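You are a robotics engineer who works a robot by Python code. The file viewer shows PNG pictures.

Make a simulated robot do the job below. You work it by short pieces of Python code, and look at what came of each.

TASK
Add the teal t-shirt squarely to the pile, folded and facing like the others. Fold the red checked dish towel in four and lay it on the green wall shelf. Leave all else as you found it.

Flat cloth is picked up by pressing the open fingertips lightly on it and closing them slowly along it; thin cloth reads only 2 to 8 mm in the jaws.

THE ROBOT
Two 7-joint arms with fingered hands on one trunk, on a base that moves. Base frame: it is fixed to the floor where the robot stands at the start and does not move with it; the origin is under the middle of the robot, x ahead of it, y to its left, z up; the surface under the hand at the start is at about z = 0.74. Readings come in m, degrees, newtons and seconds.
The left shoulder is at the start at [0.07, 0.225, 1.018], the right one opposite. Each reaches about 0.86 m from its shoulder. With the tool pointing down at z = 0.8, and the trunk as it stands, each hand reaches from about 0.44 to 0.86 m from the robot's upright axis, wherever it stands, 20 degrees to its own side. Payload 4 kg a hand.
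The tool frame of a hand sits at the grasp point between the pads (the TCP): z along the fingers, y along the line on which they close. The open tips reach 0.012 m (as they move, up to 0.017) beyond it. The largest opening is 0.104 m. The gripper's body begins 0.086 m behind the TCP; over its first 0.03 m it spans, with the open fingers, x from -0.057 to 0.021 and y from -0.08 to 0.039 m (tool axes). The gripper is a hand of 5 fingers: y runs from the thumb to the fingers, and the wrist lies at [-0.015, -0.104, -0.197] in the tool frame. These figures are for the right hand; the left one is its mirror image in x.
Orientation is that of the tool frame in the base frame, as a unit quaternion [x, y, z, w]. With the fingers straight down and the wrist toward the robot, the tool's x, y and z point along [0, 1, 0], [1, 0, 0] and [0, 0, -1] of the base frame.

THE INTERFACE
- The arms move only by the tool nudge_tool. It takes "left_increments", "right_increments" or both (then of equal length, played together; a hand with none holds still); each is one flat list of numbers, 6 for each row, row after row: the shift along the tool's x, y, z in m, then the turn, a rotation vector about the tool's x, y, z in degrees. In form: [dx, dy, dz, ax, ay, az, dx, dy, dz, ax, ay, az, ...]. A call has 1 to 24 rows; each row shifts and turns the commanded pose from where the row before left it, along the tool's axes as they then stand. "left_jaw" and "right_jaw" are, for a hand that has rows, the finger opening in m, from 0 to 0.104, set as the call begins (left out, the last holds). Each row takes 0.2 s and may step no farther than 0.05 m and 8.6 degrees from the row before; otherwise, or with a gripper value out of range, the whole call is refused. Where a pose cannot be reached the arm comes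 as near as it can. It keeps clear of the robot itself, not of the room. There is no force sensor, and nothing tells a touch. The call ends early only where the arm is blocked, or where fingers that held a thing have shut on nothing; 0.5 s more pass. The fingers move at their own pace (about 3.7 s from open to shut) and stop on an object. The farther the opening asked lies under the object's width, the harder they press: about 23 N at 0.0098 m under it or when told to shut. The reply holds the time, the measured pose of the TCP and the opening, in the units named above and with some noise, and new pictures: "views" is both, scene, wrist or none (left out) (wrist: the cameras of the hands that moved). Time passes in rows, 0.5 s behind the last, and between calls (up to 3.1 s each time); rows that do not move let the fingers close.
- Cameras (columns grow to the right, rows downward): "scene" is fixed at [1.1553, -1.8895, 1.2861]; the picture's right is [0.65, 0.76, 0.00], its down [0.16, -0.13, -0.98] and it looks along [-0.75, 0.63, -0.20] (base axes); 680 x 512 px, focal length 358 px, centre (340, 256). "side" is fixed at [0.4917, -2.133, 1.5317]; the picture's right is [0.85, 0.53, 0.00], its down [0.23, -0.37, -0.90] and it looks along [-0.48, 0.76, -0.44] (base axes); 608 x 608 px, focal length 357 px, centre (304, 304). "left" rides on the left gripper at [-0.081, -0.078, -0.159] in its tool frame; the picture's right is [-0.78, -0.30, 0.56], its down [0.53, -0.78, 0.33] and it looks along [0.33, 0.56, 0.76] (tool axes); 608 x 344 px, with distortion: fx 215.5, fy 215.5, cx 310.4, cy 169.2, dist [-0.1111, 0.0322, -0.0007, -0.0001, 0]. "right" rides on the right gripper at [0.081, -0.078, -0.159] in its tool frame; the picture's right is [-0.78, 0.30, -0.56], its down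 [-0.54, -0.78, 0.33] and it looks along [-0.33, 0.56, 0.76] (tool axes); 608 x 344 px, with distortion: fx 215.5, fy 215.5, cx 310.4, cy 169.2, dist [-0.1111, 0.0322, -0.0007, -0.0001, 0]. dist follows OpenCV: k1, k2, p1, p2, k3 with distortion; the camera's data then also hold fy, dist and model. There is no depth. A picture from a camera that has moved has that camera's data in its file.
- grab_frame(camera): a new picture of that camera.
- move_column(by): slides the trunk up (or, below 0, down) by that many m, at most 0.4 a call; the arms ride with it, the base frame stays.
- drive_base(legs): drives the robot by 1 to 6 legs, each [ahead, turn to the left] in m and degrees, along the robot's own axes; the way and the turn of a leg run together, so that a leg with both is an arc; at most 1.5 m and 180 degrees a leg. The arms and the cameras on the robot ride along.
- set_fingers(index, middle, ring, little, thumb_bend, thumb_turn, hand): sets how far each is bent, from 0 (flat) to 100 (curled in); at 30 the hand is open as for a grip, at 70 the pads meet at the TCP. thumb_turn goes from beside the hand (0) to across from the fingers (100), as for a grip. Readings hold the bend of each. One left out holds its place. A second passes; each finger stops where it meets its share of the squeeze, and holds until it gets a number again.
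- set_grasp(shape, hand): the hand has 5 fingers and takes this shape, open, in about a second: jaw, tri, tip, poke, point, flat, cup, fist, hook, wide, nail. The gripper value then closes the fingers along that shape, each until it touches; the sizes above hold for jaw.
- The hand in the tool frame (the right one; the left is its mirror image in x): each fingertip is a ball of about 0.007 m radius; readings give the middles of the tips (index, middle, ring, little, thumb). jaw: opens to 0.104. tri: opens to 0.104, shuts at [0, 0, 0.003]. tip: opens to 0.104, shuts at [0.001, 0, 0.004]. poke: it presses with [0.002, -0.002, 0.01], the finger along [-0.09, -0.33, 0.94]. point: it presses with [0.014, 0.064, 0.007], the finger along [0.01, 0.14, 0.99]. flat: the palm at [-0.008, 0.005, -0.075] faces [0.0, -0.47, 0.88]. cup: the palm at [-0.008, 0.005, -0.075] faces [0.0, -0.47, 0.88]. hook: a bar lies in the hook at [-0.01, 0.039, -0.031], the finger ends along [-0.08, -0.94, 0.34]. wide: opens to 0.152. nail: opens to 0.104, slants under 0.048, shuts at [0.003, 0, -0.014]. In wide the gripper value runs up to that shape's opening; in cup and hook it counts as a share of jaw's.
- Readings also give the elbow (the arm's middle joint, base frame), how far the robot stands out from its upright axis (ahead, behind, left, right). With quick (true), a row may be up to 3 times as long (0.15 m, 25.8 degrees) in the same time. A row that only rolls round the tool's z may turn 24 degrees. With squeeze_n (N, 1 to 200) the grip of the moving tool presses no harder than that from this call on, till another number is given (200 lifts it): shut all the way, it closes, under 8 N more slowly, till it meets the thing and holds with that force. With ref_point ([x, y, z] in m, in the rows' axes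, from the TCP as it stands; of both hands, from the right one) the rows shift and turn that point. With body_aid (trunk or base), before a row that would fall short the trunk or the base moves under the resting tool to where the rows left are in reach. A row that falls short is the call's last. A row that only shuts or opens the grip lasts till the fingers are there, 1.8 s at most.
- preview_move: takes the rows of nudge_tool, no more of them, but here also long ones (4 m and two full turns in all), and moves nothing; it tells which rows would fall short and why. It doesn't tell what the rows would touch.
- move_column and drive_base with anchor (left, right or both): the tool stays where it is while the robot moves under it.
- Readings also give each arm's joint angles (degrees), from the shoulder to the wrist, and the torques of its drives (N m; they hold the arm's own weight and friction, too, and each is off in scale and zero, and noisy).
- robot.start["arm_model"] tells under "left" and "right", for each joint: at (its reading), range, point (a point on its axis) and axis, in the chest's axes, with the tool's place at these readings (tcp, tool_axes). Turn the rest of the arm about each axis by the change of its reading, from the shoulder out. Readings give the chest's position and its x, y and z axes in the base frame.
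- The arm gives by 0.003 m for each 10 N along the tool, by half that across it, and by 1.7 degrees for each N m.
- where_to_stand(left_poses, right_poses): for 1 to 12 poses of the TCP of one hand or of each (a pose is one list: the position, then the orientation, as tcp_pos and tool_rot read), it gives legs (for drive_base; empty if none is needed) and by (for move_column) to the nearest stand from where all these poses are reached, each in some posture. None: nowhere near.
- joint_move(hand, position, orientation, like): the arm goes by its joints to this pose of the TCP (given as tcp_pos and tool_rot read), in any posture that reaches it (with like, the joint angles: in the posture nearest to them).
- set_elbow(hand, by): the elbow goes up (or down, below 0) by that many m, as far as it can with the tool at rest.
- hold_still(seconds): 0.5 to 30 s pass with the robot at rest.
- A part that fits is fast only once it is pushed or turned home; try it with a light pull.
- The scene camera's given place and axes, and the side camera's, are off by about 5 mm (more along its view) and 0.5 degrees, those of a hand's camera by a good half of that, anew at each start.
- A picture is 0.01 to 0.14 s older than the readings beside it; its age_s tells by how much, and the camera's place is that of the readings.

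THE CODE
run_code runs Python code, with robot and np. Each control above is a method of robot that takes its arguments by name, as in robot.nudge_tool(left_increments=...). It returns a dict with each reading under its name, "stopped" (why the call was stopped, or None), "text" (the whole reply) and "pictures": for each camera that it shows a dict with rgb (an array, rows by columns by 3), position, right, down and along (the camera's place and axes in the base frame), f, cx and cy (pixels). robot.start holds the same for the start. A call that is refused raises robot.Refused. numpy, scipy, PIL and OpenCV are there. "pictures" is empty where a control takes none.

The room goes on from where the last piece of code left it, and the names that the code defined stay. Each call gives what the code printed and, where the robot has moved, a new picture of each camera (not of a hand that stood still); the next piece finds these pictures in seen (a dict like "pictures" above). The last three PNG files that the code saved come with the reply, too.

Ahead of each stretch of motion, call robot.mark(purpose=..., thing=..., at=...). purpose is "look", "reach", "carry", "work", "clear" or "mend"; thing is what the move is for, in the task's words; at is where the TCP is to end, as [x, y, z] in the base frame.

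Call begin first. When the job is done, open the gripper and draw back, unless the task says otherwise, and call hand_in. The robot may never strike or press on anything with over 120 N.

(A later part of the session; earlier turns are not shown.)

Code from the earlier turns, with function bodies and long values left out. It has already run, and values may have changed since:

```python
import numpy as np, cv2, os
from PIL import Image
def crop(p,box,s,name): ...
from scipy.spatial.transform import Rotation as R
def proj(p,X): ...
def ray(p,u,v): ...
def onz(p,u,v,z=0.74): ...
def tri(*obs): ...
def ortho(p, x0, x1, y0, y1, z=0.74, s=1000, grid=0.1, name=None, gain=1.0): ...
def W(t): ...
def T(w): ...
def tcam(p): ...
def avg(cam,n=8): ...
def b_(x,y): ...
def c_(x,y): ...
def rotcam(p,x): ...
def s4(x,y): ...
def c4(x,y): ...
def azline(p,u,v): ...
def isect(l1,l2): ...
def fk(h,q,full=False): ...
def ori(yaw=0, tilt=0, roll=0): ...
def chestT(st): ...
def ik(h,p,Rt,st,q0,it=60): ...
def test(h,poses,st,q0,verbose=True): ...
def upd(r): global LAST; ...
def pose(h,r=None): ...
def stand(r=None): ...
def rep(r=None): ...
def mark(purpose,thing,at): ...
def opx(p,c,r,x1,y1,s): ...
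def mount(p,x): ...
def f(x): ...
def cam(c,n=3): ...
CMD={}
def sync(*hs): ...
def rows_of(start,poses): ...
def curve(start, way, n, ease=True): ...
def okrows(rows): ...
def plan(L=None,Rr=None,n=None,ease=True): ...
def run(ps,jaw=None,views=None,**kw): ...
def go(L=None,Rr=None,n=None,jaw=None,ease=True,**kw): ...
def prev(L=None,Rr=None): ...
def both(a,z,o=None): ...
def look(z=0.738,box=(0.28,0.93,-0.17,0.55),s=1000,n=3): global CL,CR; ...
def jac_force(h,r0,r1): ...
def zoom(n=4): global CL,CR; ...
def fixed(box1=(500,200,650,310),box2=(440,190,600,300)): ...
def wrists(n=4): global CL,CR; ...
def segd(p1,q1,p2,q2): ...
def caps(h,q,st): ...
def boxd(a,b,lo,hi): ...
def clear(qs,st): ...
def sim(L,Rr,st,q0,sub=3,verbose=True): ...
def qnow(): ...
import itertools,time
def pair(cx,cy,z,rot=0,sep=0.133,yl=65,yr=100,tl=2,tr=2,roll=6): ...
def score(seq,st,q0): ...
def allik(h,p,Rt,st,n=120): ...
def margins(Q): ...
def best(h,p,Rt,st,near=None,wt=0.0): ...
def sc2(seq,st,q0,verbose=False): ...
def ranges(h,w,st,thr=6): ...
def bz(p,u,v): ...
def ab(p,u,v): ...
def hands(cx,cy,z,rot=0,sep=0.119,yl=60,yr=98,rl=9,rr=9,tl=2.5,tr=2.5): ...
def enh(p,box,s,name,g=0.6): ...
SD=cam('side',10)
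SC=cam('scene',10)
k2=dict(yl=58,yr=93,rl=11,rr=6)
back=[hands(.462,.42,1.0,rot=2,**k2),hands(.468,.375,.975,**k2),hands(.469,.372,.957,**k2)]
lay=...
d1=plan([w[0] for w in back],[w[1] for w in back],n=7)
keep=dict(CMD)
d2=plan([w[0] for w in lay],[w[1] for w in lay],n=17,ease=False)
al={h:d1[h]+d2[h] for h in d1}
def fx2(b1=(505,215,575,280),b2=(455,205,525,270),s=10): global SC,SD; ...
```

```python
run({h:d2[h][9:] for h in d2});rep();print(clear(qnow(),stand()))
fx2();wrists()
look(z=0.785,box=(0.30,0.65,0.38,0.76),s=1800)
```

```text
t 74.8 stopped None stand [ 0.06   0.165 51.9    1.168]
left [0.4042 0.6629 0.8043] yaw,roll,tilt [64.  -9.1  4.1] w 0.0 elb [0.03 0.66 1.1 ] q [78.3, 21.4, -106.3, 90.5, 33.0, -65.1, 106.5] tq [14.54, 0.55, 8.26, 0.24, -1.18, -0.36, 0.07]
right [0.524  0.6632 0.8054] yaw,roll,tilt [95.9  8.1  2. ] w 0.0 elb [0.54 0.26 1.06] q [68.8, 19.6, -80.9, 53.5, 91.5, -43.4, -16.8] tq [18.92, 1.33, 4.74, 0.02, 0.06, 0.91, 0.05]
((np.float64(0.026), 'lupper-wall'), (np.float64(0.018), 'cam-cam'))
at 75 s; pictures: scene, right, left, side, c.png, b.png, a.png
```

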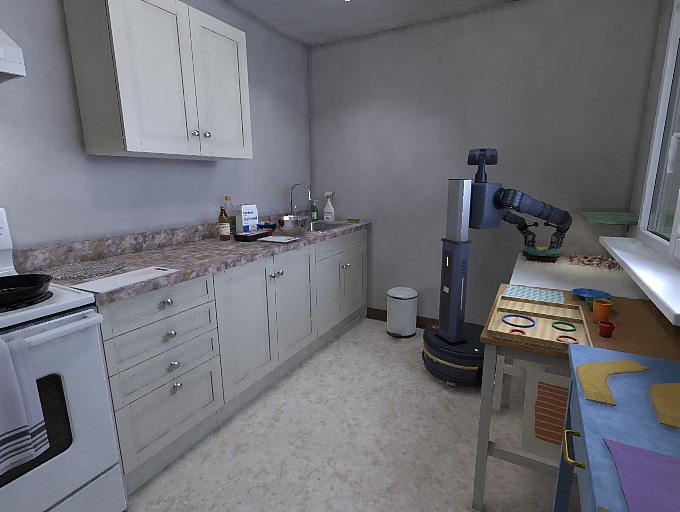

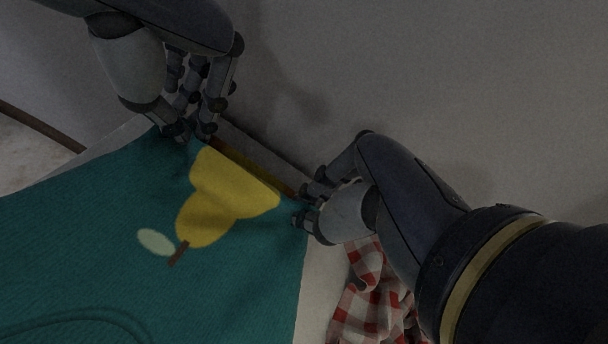

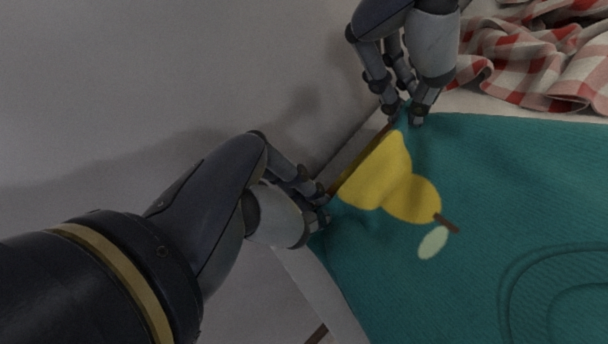

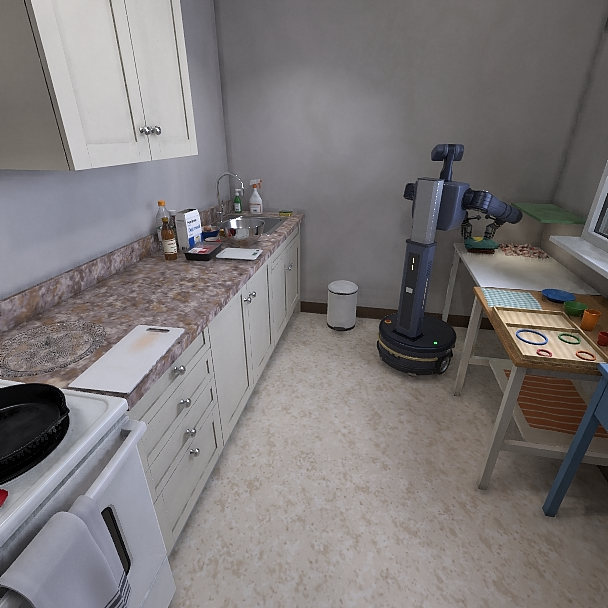

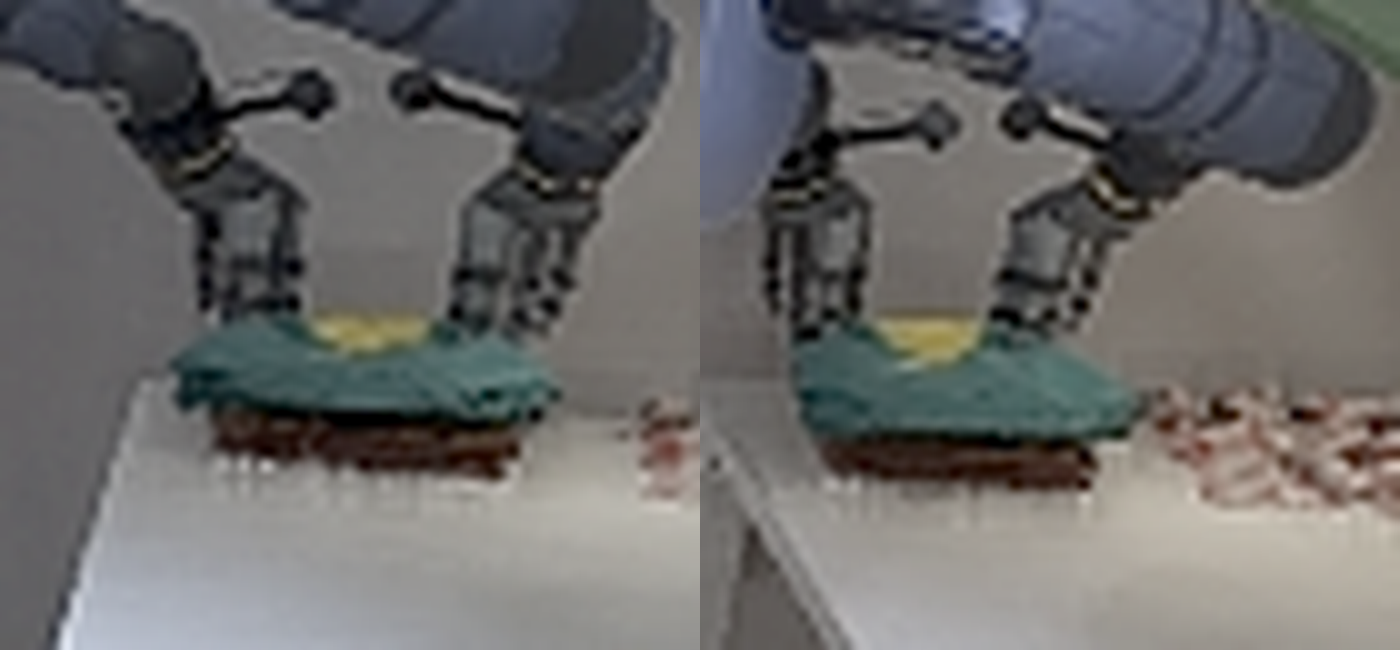

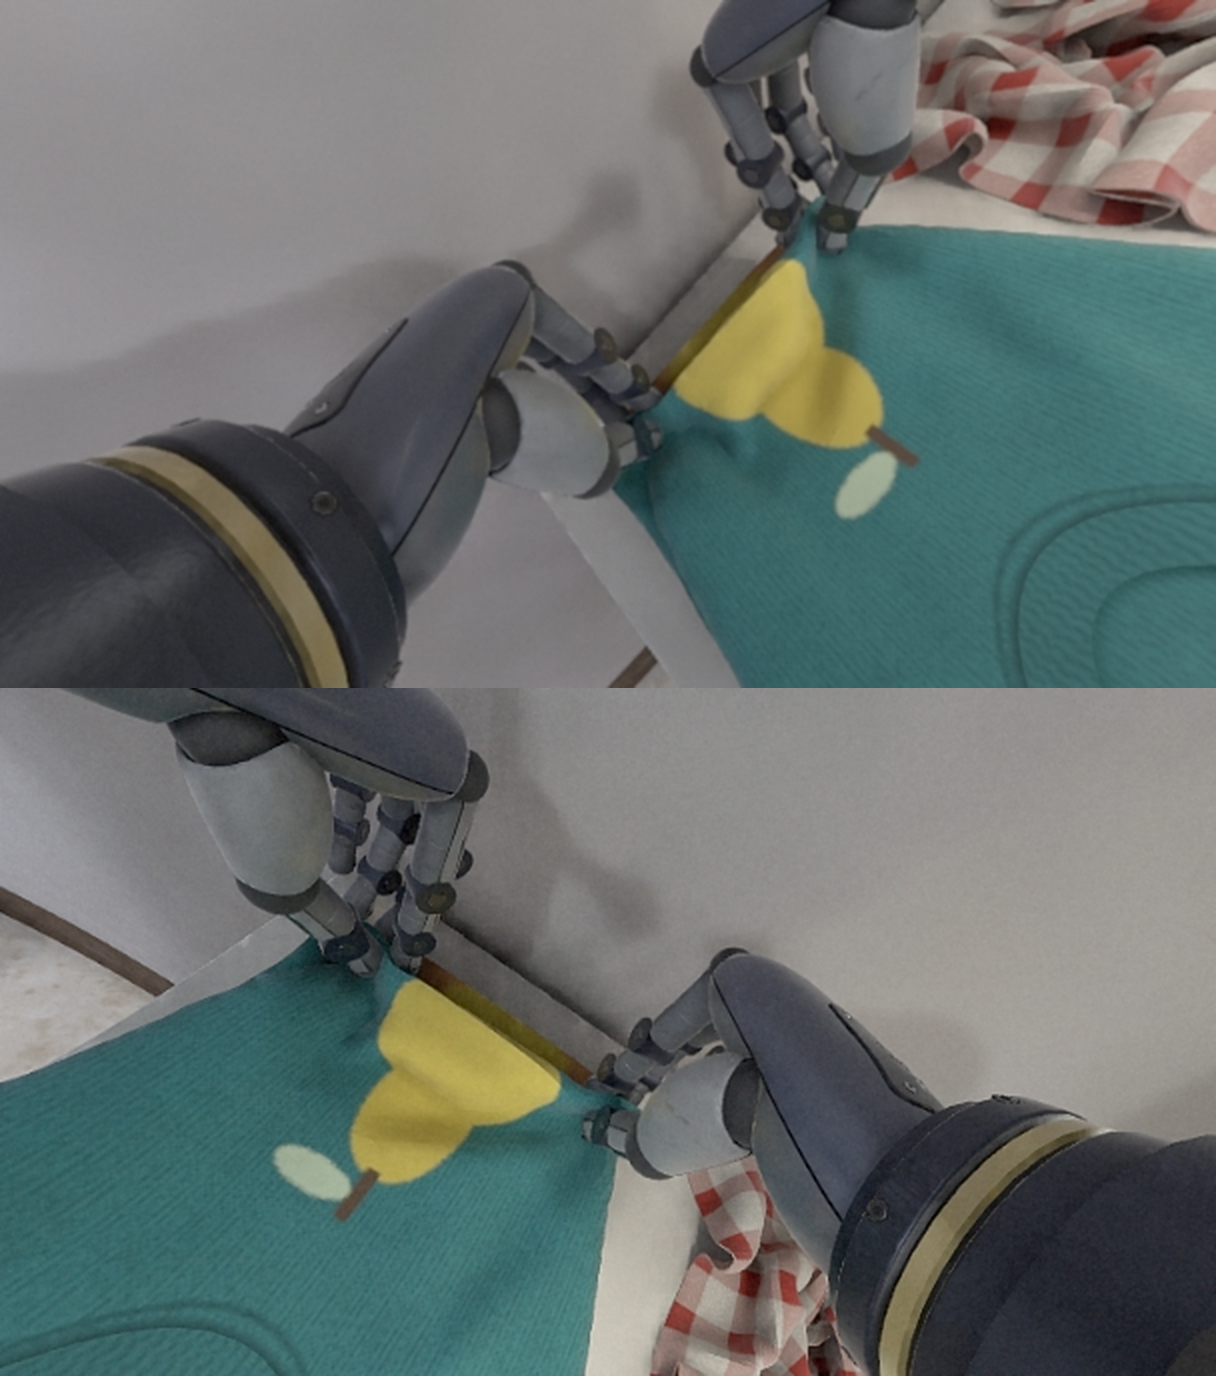

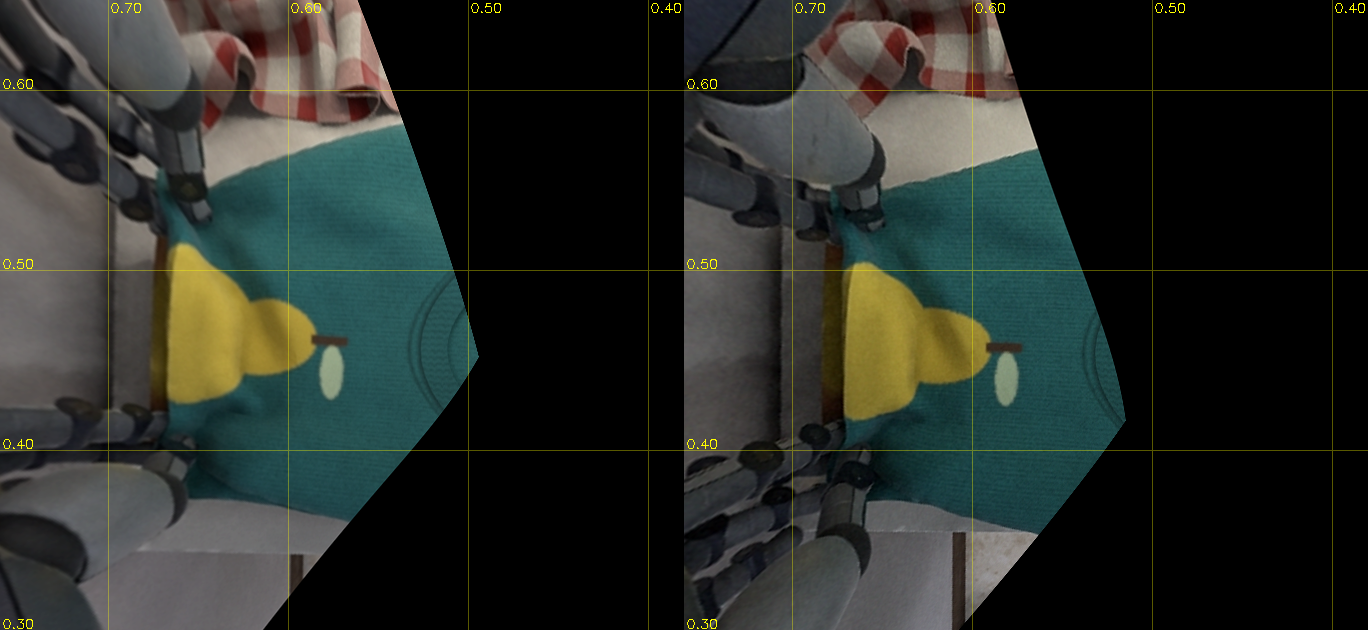

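```python
import shutil; print(shutil.which('gcc'), shutil.which('cc'), os.cpu_count())
SC=cam('scene',16);SD=cam('side',16)
def onb(p,u,v,b):
    o,d=ray(p,u,v);return o+d*(b-o[1])/d[1]
def s10(x,y):return(SC,505+x/10-.5,215+y/10-.5)
for nm,xy in dict(tealL=(172,365),tealR=(558,392),lowL=(182,400),lowR=(540,410),pileL=(212,425),pileR=(522,445),top=(370,375),bot=(370,412)).items():print(nm,onb(*s10(*xy),0.50))
CL=cam('left',6);CR=cam('right',6)
print('leaf',tri((CL,866/2,486/2),(CR,311/2,(1172-688)/2)),'neck seam',tri((CL,1000/2,590/2),(CR,190/2,(1301-688)/2)))
a=ortho(CL,0.30,0.65,0.42,0.76,z=0.797,s=1800,grid=0.05,gain=1.4);b=ortho(CR,0.30,0.65,0.42,0.76,z=0.797,s=1800,grid=0.05,gain=1.9)
Image.fromarray(np.hstack([a,b])).save('a.png')
fx2((515,235,570,270),(455,225,510,260),13)
```

```text
None None 2
tealL [0.3485 0.5    0.7937]
tealR [0.5731 0.5    0.7953]
lowL [0.3566 0.5    0.7701]
lowR [0.5644 0.5    0.7825]
pileL [0.3762 0.5    0.7546]
pileR [0.5567 0.5    0.7583]
top [0.466  0.5    0.7971]
bot [0.4683 0.5    0.7722]
leaf (array([0.4411, 0.5774, 0.7925]), [0.0029, 0.0029]) neck seam (array([0.4387, 0.5335, 0.7948]), [0.0034, 0.0034])
at 75 s; pictures: a.png, c.png
```

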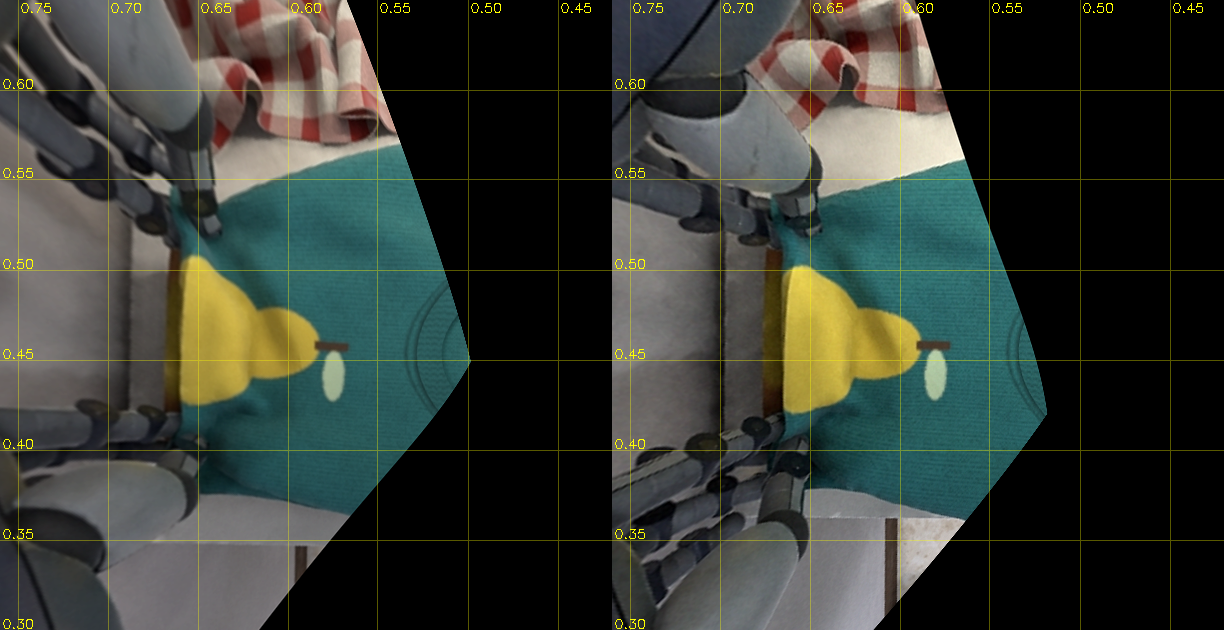

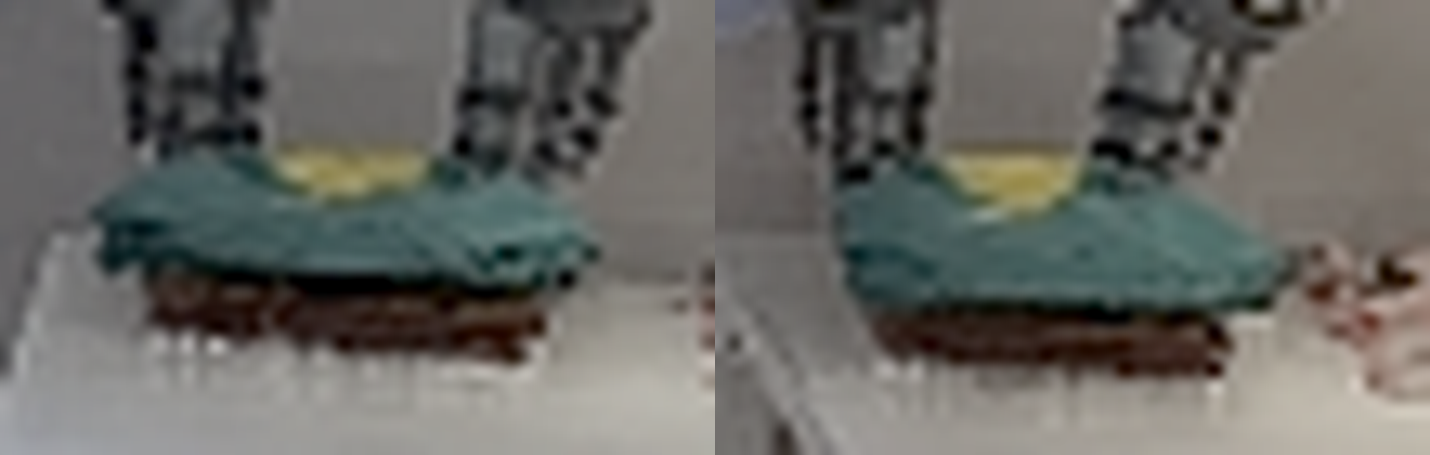

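```python
k3=dict(yl=58,yr=90,rl=28,rr=27,sep=0.107)
up=[hands(.465,.61,.85,yl=60,yr=94,rl=10,rr=7),hands(.462,.55,.905,yl=58,yr=92,rl=11,rr=7),hands(.458,.49,.965,yl=58,yr=91,rl=16,rr=12,sep=0.116),hands(.452,.44,.99,yl=58,yr=90,rl=23,rr=21,sep=0.111),hands(.45,.385,.98,**k3)]
d1=plan([w[0] for w in up],[w[1] for w in up],n=18)
sim(d1['left'][1::2],d1['right'][1::2],stand(),qnow())
prev(d1['left'],d1['right'])
```

```text
l e0.000/0 m41(j3) el[0.04 0.66 1.11] | r e0.000/0 m49(j2) el[0.56 0.23 1.07] |  ((np.float64(0.024), 'lupper-wall'), (np.float64(0.017), 'cam-cam'))
   l e0.000/0 m43(j3) el[0.04 0.67 1.12] | r e0.000/0 m55(j2) el[0.58 0.2  1.08] |  ((np.float64(0.023), 'lupper-wall'), (np.float64(0.017), 'cam-cam'))
   l e0.000/0 m39(j4) el[0.04 0.67 1.13] | r e0.000/0 m59(j4) el[0.59 0.17 1.1 ] |  ((np.float64(0.015), 'rupper-shelf'), (np.float64(0.019), 'cam-cam'))
   l e0.000/0 m34(j4) el[0.05 0.66 1.14] | r e0.000/0 m49(j4) el[0.6  0.13 1.11] |  ((np.float64(0.023), 'rupper-shelf'), (np.float64(0.02), 'cam-cam'))
   l e0.000/0 m29(j4) el[0.06 0.66 1.16] | r e0.000/0 m43(j4) el[0.61 0.1  1.13] |  ((np.float64(0.028), 'lupper-wall'), (np.float64(0.032), 'cam-cam'))
   l e0.000/0 m25(j4) el[0.07 0.66 1.17] | r e0.000/0 m37(j4) el[0.61 0.06 1.14] |  ((np.float64(0.034), 'lupper-wall'), (np.float64(0.047), 'cam-cam'))
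   l e0.000/0 m21(j4) el[0.08 0.65 1.19] | r e0.000/0 m34(j4) el[0.61 0.02 1.14] |  ((np.float64(0.041), 'lupper-wall'), (np.float64(0.075), 'cam-cam'))
   l e0.000/0 m18(j4) el[0.1  0.64 1.18] | r e0.000/0 m31(j4) el[ 0.6  -0.01  1.14] |  ((np.float64(0.044), 'rwrist-shelf'), (np.float64(0.094), 'cam-cam'))
   l e0.000/0 m17(j4) el[0.12 0.63 1.16] | r e0.000/0 m29(j4) el[ 0.59 -0.04  1.15] |  ((np.float64(0.035), 'rwrist-shelf'), (np.float64(0.081), 'lfore-trunk'))
every row is in reach
at 75 s; pictures: scene, side
```

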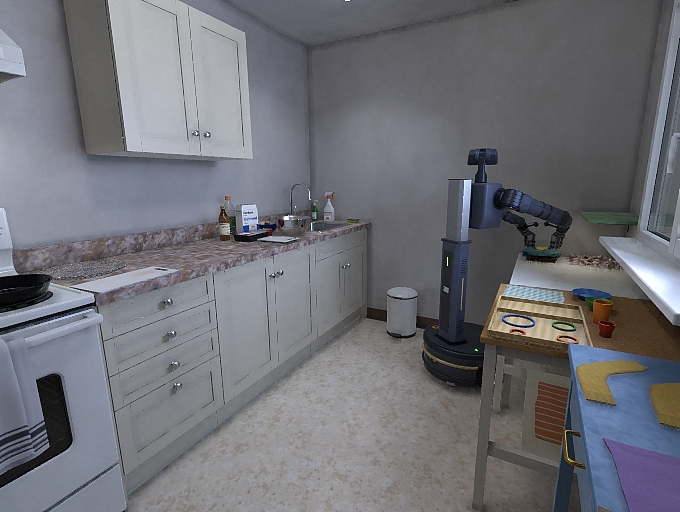

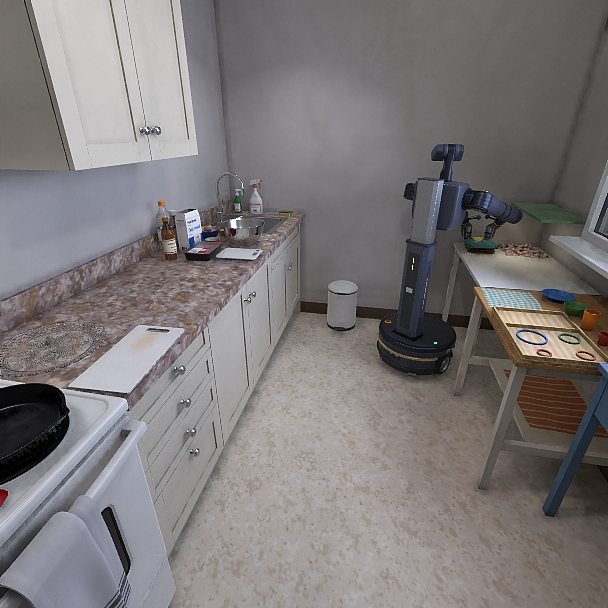

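```python
def hroll(cx,cy,z,phl,phr=None,yl=60,yr=92,sep=None,tl=2.5,tr=2.5):
    phr=phl if phr is None else phr
    sep=sep or 0.119-0.00033*(max(phl,0)+max(phr,0))
    l,r_=hands(cx,cy,z,sep=sep,yl=yl,yr=yr,rl=9,rr=9,tl=tl,tr=tr)
    return (l[0],R.from_euler('y',-phl,degrees=True).as_matrix()@l[1]),(r_[0],R.from_euler('y',phr,degrees=True).as_matrix()@r_[1])
up=[hroll(.465,.61,.85,1,-2,yr=94),hroll(.462,.55,.905,2,-2),hroll(.458,.49,.965,6,4),hroll(.452,.44,.99,13),hroll(.45,.385,.98,18)]
d1=plan([w[0] for w in up],[w[1] for w in up],n=18)
sim(d1['left'][11::3],d1['right'][11::3],stand(),qnow())
prev(d1['left'],d1['right'])
mark('mend','teal t-shirt',up[-1][0][0])
run(d1);rep();print(clear(qnow(),stand()))
fx2();wrists()
```

```text
l e0.000/0 m25(j4) el[0.09 0.64 1.2 ] | r e0.000/0 m38(j4) el[0.61 0.06 1.13] |  ((np.float64(0.044), 'lupper-wall'), (np.float64(0.049), 'cam-cam'))
   l e0.000/0 m19(j4) el[0.12 0.62 1.22] | r e0.000/0 m33(j4) el[0.6  0.01 1.14] |  ((np.float64(0.044), 'rwrist-shelf'), (np.float64(0.091), 'cam-cam'))
   l e0.000/0 m15(j6) el[0.15 0.6  1.2 ] | r e0.000/0 m30(j4) el[ 0.59 -0.04  1.14] |  ((np.float64(0.033), 'rwrist-shelf'), (np.float64(0.054), 'lfore-trunk'))
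every row is in reach
t 78.9 stopped None stand [ 0.06   0.165 51.9    1.168]
left [0.3961 0.3836 0.9804] yaw,roll,tilt [ 57.2 -24.2  12.6] w 0.0 elb [0.15 0.6  1.15] q [87.5, -0.9, -96.5, 125.8, 33.7, -106.2, 137.8] tq [12.07, 0.28, 9.84, -0.02, -1.36, -0.08, 0.11]
right [0.5036 0.3843 0.981 ] yaw,roll,tilt [92.3 27.2  3.5] w 0.0 elb [ 0.59 -0.04  1.14] q [72.8, 75.5, -74.8, 114.3, 114.2, -51.0, -2.4] tq [10.58, 2.75, 6.93, -1.13, 0.52, 0.67, 0.08]
((np.float64(0.034), 'rwrist-shelf'), (np.float64(0.053), 'lfore-trunk'))
at 81 s; pictures: scene, right, left, side, c.png, b.png
```

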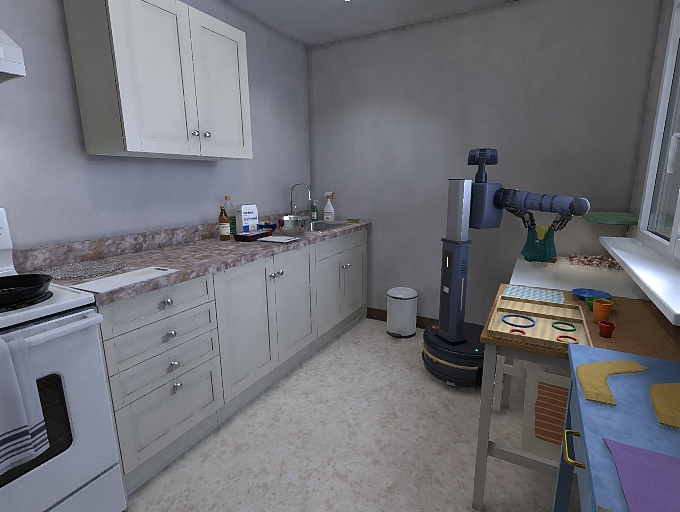

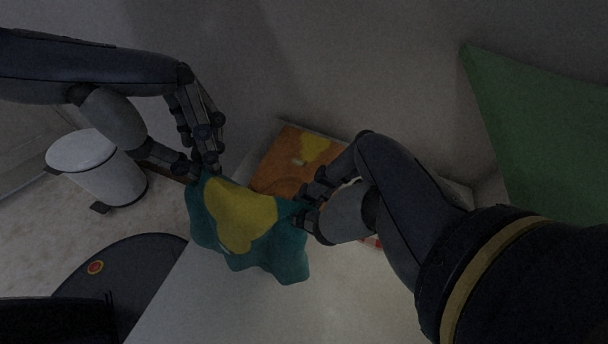

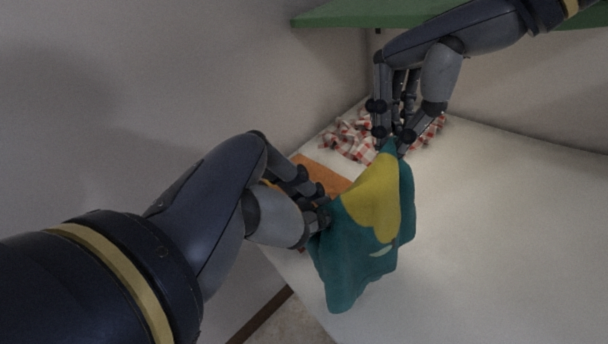

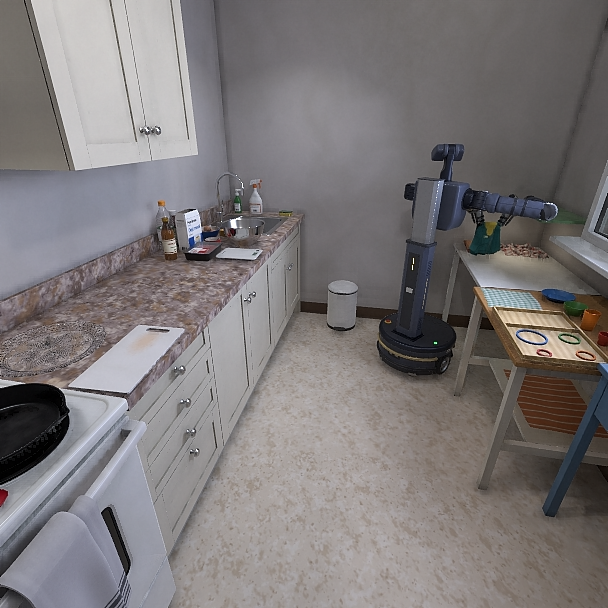

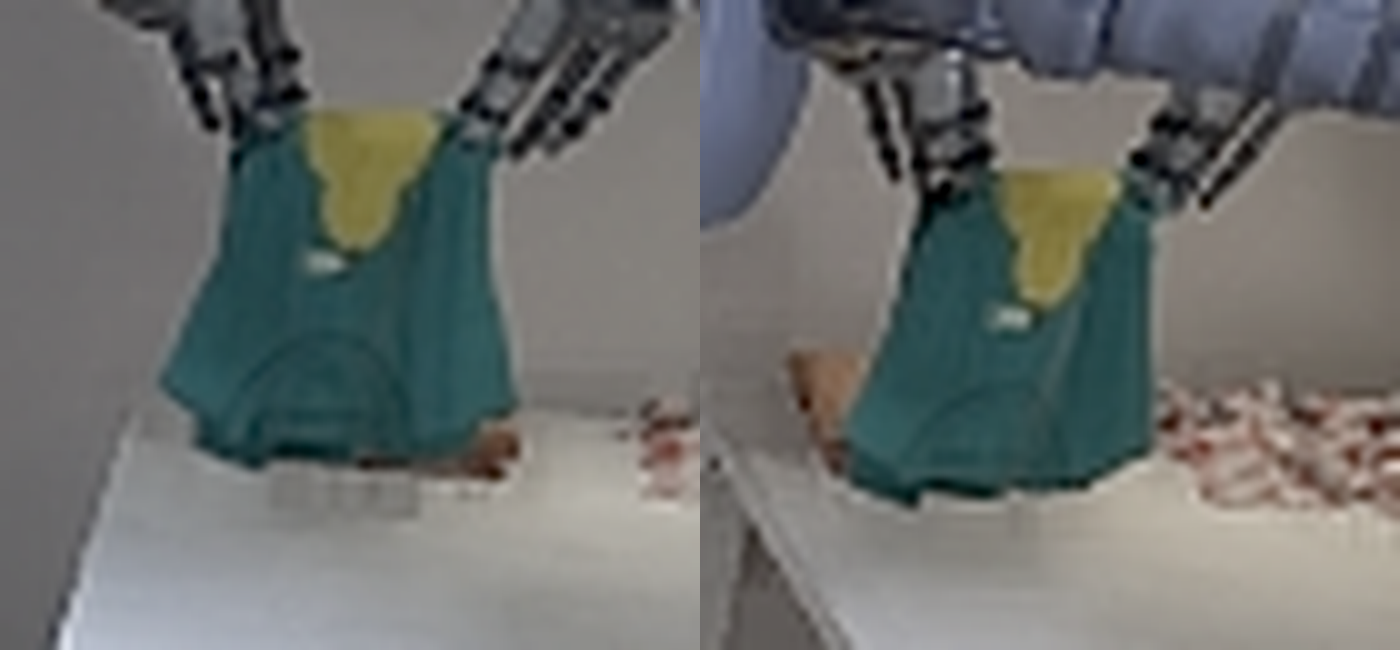

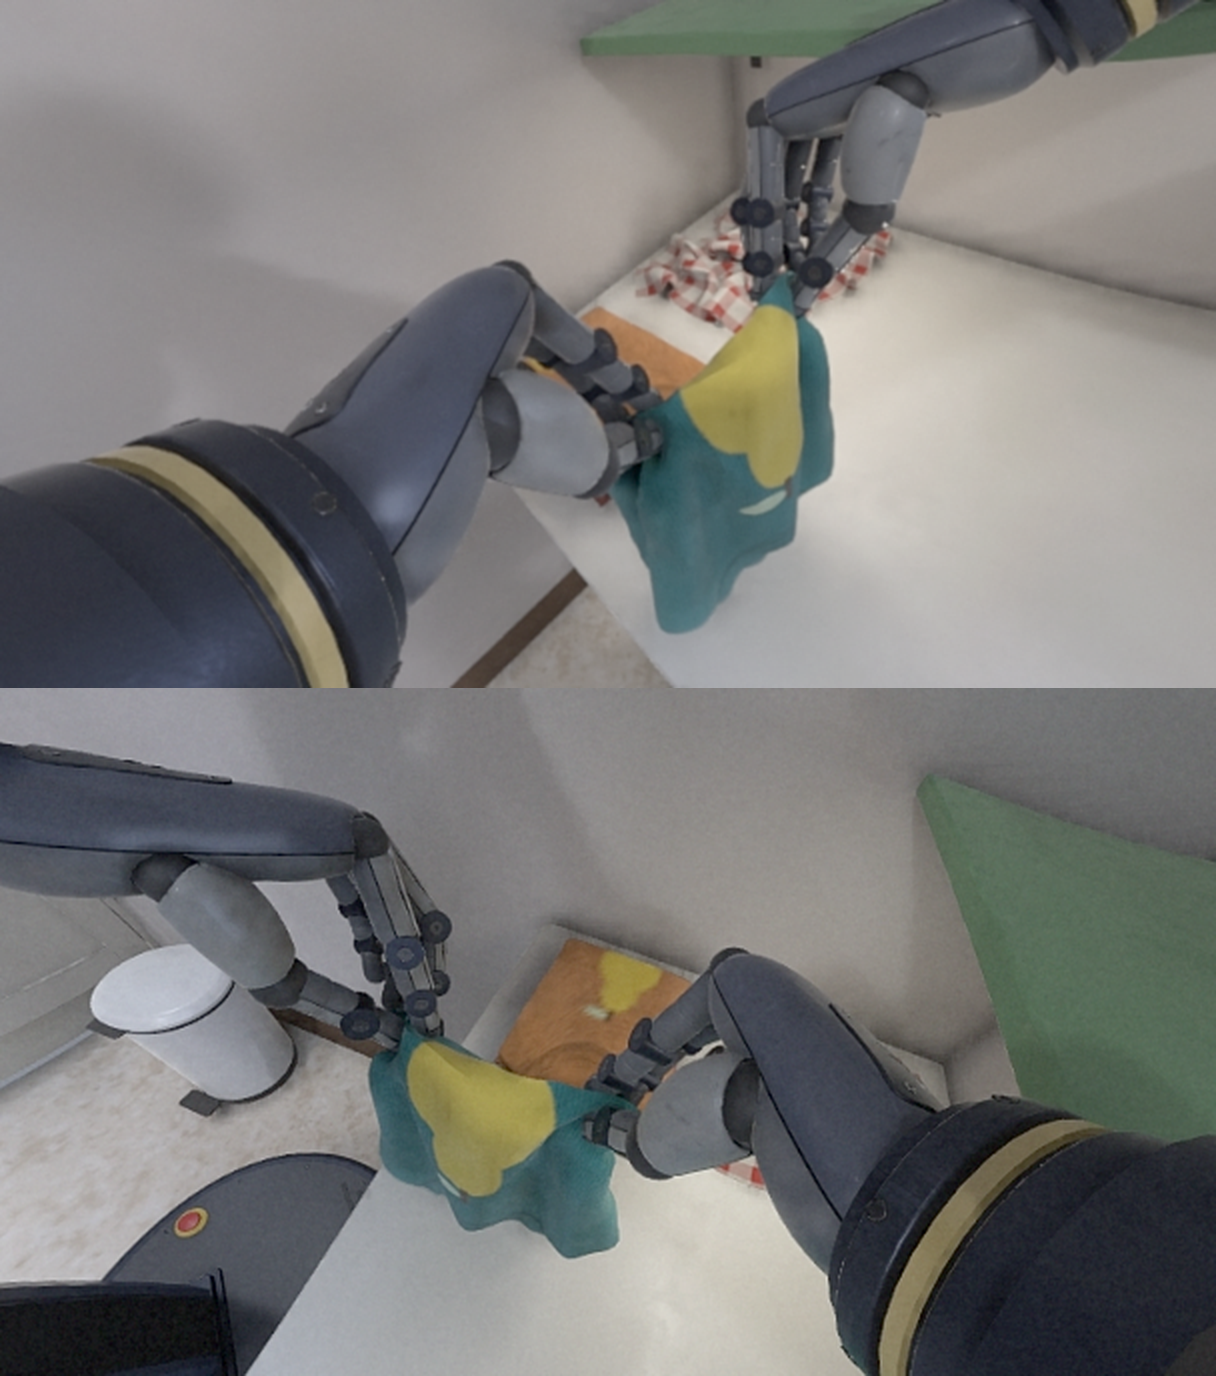

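```python
land=[hroll(.445,.13,.975,18,sep=.104),hroll(.445,.15,.945,18,sep=.104),hroll(.445,.23,.905,18,sep=.104),hroll(.447,.30,.85,12),hroll(.45,.36,.805,5),hroll(.452,.41,.782,0)]
s0=stand()
def after(st,legs):
    a,b,hd,z=st
    for d,t in legs:
        k=np.sinc(np.radians(t)/2/np.pi);m=np.radians(hd+t/2);a+=d*k*np.cos(m);b+=d*k*np.sin(m);hd+=t
    return [a,b,hd,z]
def ride(w,st,st2):
    c,Rc=chestT(st);c2,Rc2=chestT(st2);return c2+Rc2@Rc.T@(w[0]-c),Rc2@Rc.T@w[1]
for legs in([[-0.14,0],[0,-27]],[[-0.18,0],[0,-22]],[[-0.2,-20]],[[-0.18,0],[0,-30]],[[-0.2,0],[0,-15]]):
    st2=after(s0,legs);print(legs,np.round(st2,3),[ride(pose(h),s0,st2)[0].round(3) for h in('left','right')],sc2(land,st2,qnow()))
```

```text
[[-0.14, 0], [0, -27]] [-0.026  0.055 24.9    1.168] [array([0.372, 0.097, 0.98 ]), array([0.468, 0.049, 0.981])] (5, 12, (0.014, 'rfore-shelf'), (0.018, 'cam-cam'))
[[-0.18, 0], [0, -22]] [-0.051  0.023 29.9    1.168] [array([0.342, 0.1  , 0.98 ]), array([0.442, 0.061, 0.981])] (12, -99, (0.014, 'rfore-shelf'), (0.04, 'cam-cam'))
[[-0.2, -20]] [-0.088  0.032 31.9    1.168] [array([0.302, 0.123, 0.98 ]), array([0.404, 0.086, 0.981])] (10, -99, (0.014, 'rfore-shelf'), (0.04, 'cam-cam'))
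[[-0.18, 0], [0, -30]] [-0.051  0.023 21.9    1.168] [array([0.349, 0.045, 0.98 ]), array([ 0.443, -0.009,  0.981])] (8, -99, (0.014, 'rfore-shelf'), (0.079, 'cam-cam'))
[[-0.2, 0], [0, -15]] [-0.063  0.008 36.9    1.168] [array([0.318, 0.132, 0.98 ]), array([0.422, 0.105, 0.981])] (11, 3, (0.014, 'rfore-shelf'), (0.018, 'cam-cam'))
at 81 s; pictures: none, as the robot has not moved
```

```python
def rotw(w,c,rot):
    Rz=R.from_euler('z',rot,degrees=True).as_matrix();c=np.array([c[0],c[1],0]);return tuple((c+Rz@(x[0]-c),Rz@x[1]) for x in w)
def landing(end,rot):
    a,b=end
    L=[hroll(a,b-.275,.972,18,sep=.104),hroll(a,b-.255,.943,18,sep=.104),hroll(a,b-.18,.905,18,sep=.104),hroll(a,b-.11,.85,12),hroll(a,b-.05,.805,5),hroll(a,b,.782,0)]
    return [rotw(w,end,rot) for w in L]
res=[]
for d,t,rot,end in itertools.product((-0.12,-0.15,-0.18),(-14,-20,-26),(-8,-14),((.465,.40),(.465,.37))):
    st2=after(s0,[[d,0],[0,t]]);res.append((sc2(landing(end,rot),st2,qnow()),d,t,rot,end))
res.sort(key=lambda r:-min(r[0][:2]))
for r in res[:6]:print(r)
```

```text
((18, 29, (0.054, 'rfore-shelf'), (0.018, 'cam-cam')), -0.18, -14, -14, (0.465, 0.4))
((18, 22, (0.054, 'rfore-shelf'), (0.018, 'cam-cam')), -0.18, -20, -14, (0.465, 0.4))
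((16, 17, (0.028, 'rfore-shelf'), (0.018, 'cam-cam')), -0.18, -20, -8, (0.465, 0.4))
((16, 28, (0.061, 'rfore-shelf'), (0.018, 'cam-cam')), -0.18, -20, -14, (0.465, 0.37))
((14, 28, (0.054, 'rfore-shelf'), (0.018, 'cam-cam')), -0.15, -14, -14, (0.465, 0.4))
((14, 30, (0.054, 'rfore-shelf'), (0.018, 'cam-cam')), -0.15, -20, -14, (0.465, 0.4))
at 81 s; pictures: none, as the robot has not moved
```

```python
LD=landing((.478,.40),-11)
print(sc2(LD,after(s0,[[-0.17,0],[0,-17]]),qnow()))
mark('mend','teal t-shirt',LD[0][0][0])
upd(robot.drive_base(legs=[[-0.17,0],[0,-17]]));rep();sync()
d1=plan([w[0] for w in LD],[w[1] for w in LD],n=20,ease=False)
sim(d1['left'][1::3],d1['right'][1::3],stand(),qnow())
prev(d1['left'],d1['right'])
fx2((505,220,575,285),(460,210,530,275))
```

```text
(16, 24, (0.028, 'rfore-shelf'), (0.018, 'cam-cam'))
t 83.5 stopped None stand [-0.048  0.027 34.8    1.17 ]
left [0.339  0.1437 0.9807] yaw,roll,tilt [ 40.5 -24.2  12.5] w 0.0 elb [0.17 0.42 1.15] q [87.8, -0.8, -96.9, 125.9, 33.8, -105.9, 138.3] tq [11.83, -0.69, 9.66, -0.05, -1.38, -0.24, 0.11]
right [0.4419 0.1127 0.9805] yaw,roll,tilt [75.6 26.9  3.3] w 0.0 elb [ 0.4  -0.31  1.14] q [72.7, 75.5, -74.9, 114.4, 113.8, -50.9, -2.3] tq [9.79, 3.22, 6.74, -0.99, 0.5, 0.8, 0.08]
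   l e0.000/0 m13(j6) el[0.18 0.4  1.18] | r e0.000/0 m42(j4) el[ 0.42 -0.29  1.13] |  ((np.float64(0.088), 'rhand-shelf'), (np.float64(0.078), 'lfore-trunk'))
   l e0.000/0 m17(j6) el[0.16 0.43 1.14] | r e0.000/0 m48(j5) el[ 0.43 -0.25  1.11] |  ((np.float64(0.076), 'rhand-shelf'), (np.float64(0.093), 'hand-hand'))
   l e0.000/0 m23(j6) el[0.12 0.47 1.11] | r e0.000/0 m50(j5) el[ 0.45 -0.2   1.1 ] |  ((np.float64(0.053), 'rwrist-shelf'), (np.float64(0.093), 'hand-hand'))
   l e0.000/0 m30(j6) el[0.1  0.49 1.1 ] | r e0.000/0 m54(j5) el[ 0.46 -0.16  1.08] |  ((np.float64(0.034), 'rfore-shelf'), (np.float64(0.092), 'cam-cam'))
   l e0.000/0 m38(j4) el[0.08 0.5  1.1 ] | r e0.000/0 m58(j5) el[ 0.45 -0.11  1.07] |  ((np.float64(0.031), 'rfore-shelf'), (np.float64(0.072), 'cam-cam'))
   l e0.000/0 m39(j3) el[0.08 0.51 1.1 ] | r e0.000/0 m49(j2) el[ 0.44 -0.06  1.06] |  ((np.float64(0.048), 'rfore-shelf'), (np.float64(0.044), 'cam-cam'))
   l e0.000/0 m37(j3) el[0.07 0.51 1.1 ] | r e0.000/0 m37(j2) el[0.42 0.01 1.05] |  ((np.float64(0.062), 'rfore-shelf'), (np.float64(0.018), 'cam-cam'))
every row is in reach
at 85 s; pictures: scene, right, left, side, c.png
```

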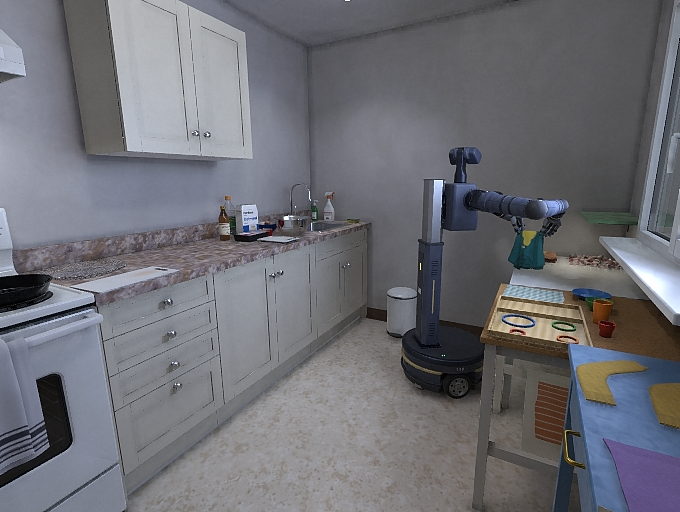

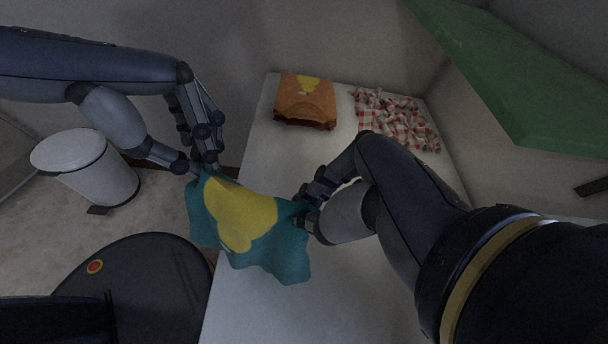

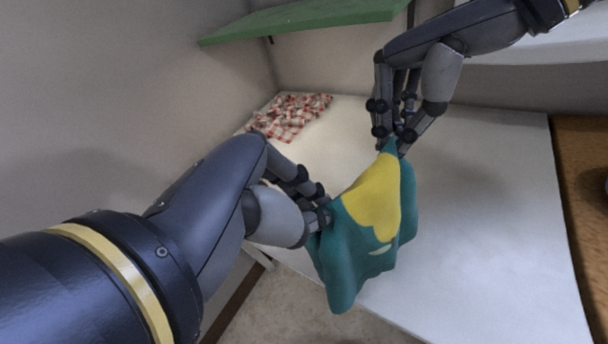

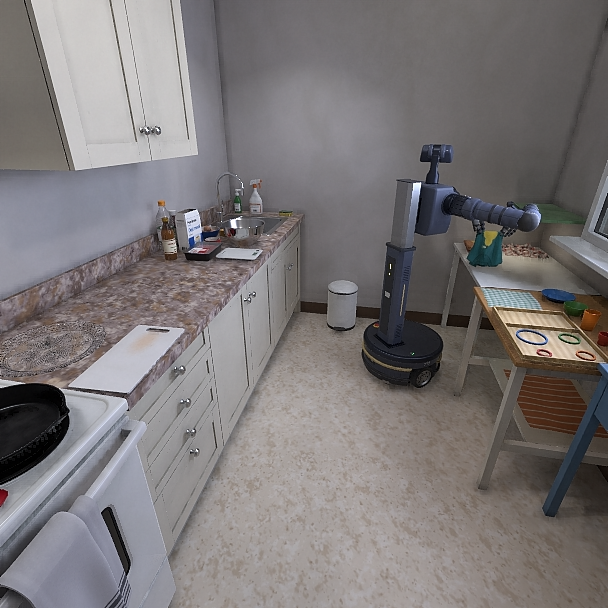

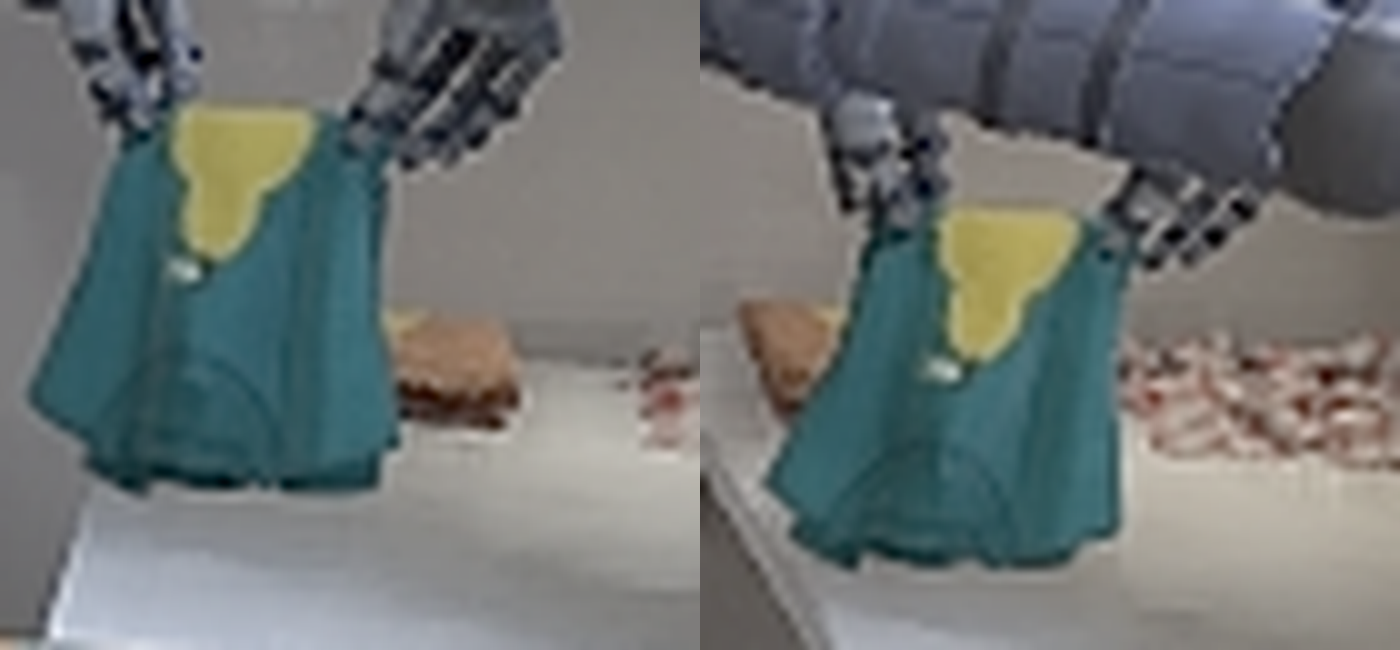

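```python
mark('mend','teal t-shirt',LD[-1][0][0])
run(d1);rep();print(clear(qnow(),stand()))
fx2((510,235,575,280),(460,225,525,270),11);wrists()
look(z=0.76,box=(0.28,0.65,0.12,0.52),s=1800)
```

```text
t 90.1 stopped None stand [-0.048  0.027 34.8    1.17 ]
left [0.4195 0.4117 0.7817] yaw,roll,tilt [48.9 -9.3  2.7] w 0.0 elb [0.07 0.51 1.09] q [76.8, 21.4, -108.1, 89.3, 32.3, -63.5, 108.9] tq [15.74, -0.06, 9.13, 0.69, -1.08, -0.08, 0.09]
right [0.5366 0.3883 0.7817] yaw,roll,tilt [81.1  8.9  2.4] w 0.0 elb [0.43 0.   1.05] q [67.8, 15.4, -82.7, 46.1, 98.2, -41.3, -25.0] tq [20.29, 1.22, 4.99, 0.19, 0.29, 0.73, 0.01]
((np.float64(0.062), 'rfore-shelf'), (np.float64(0.02), 'cam-cam'))
at 90 s; pictures: scene, right, left, side, c.png, b.png, a.png
```

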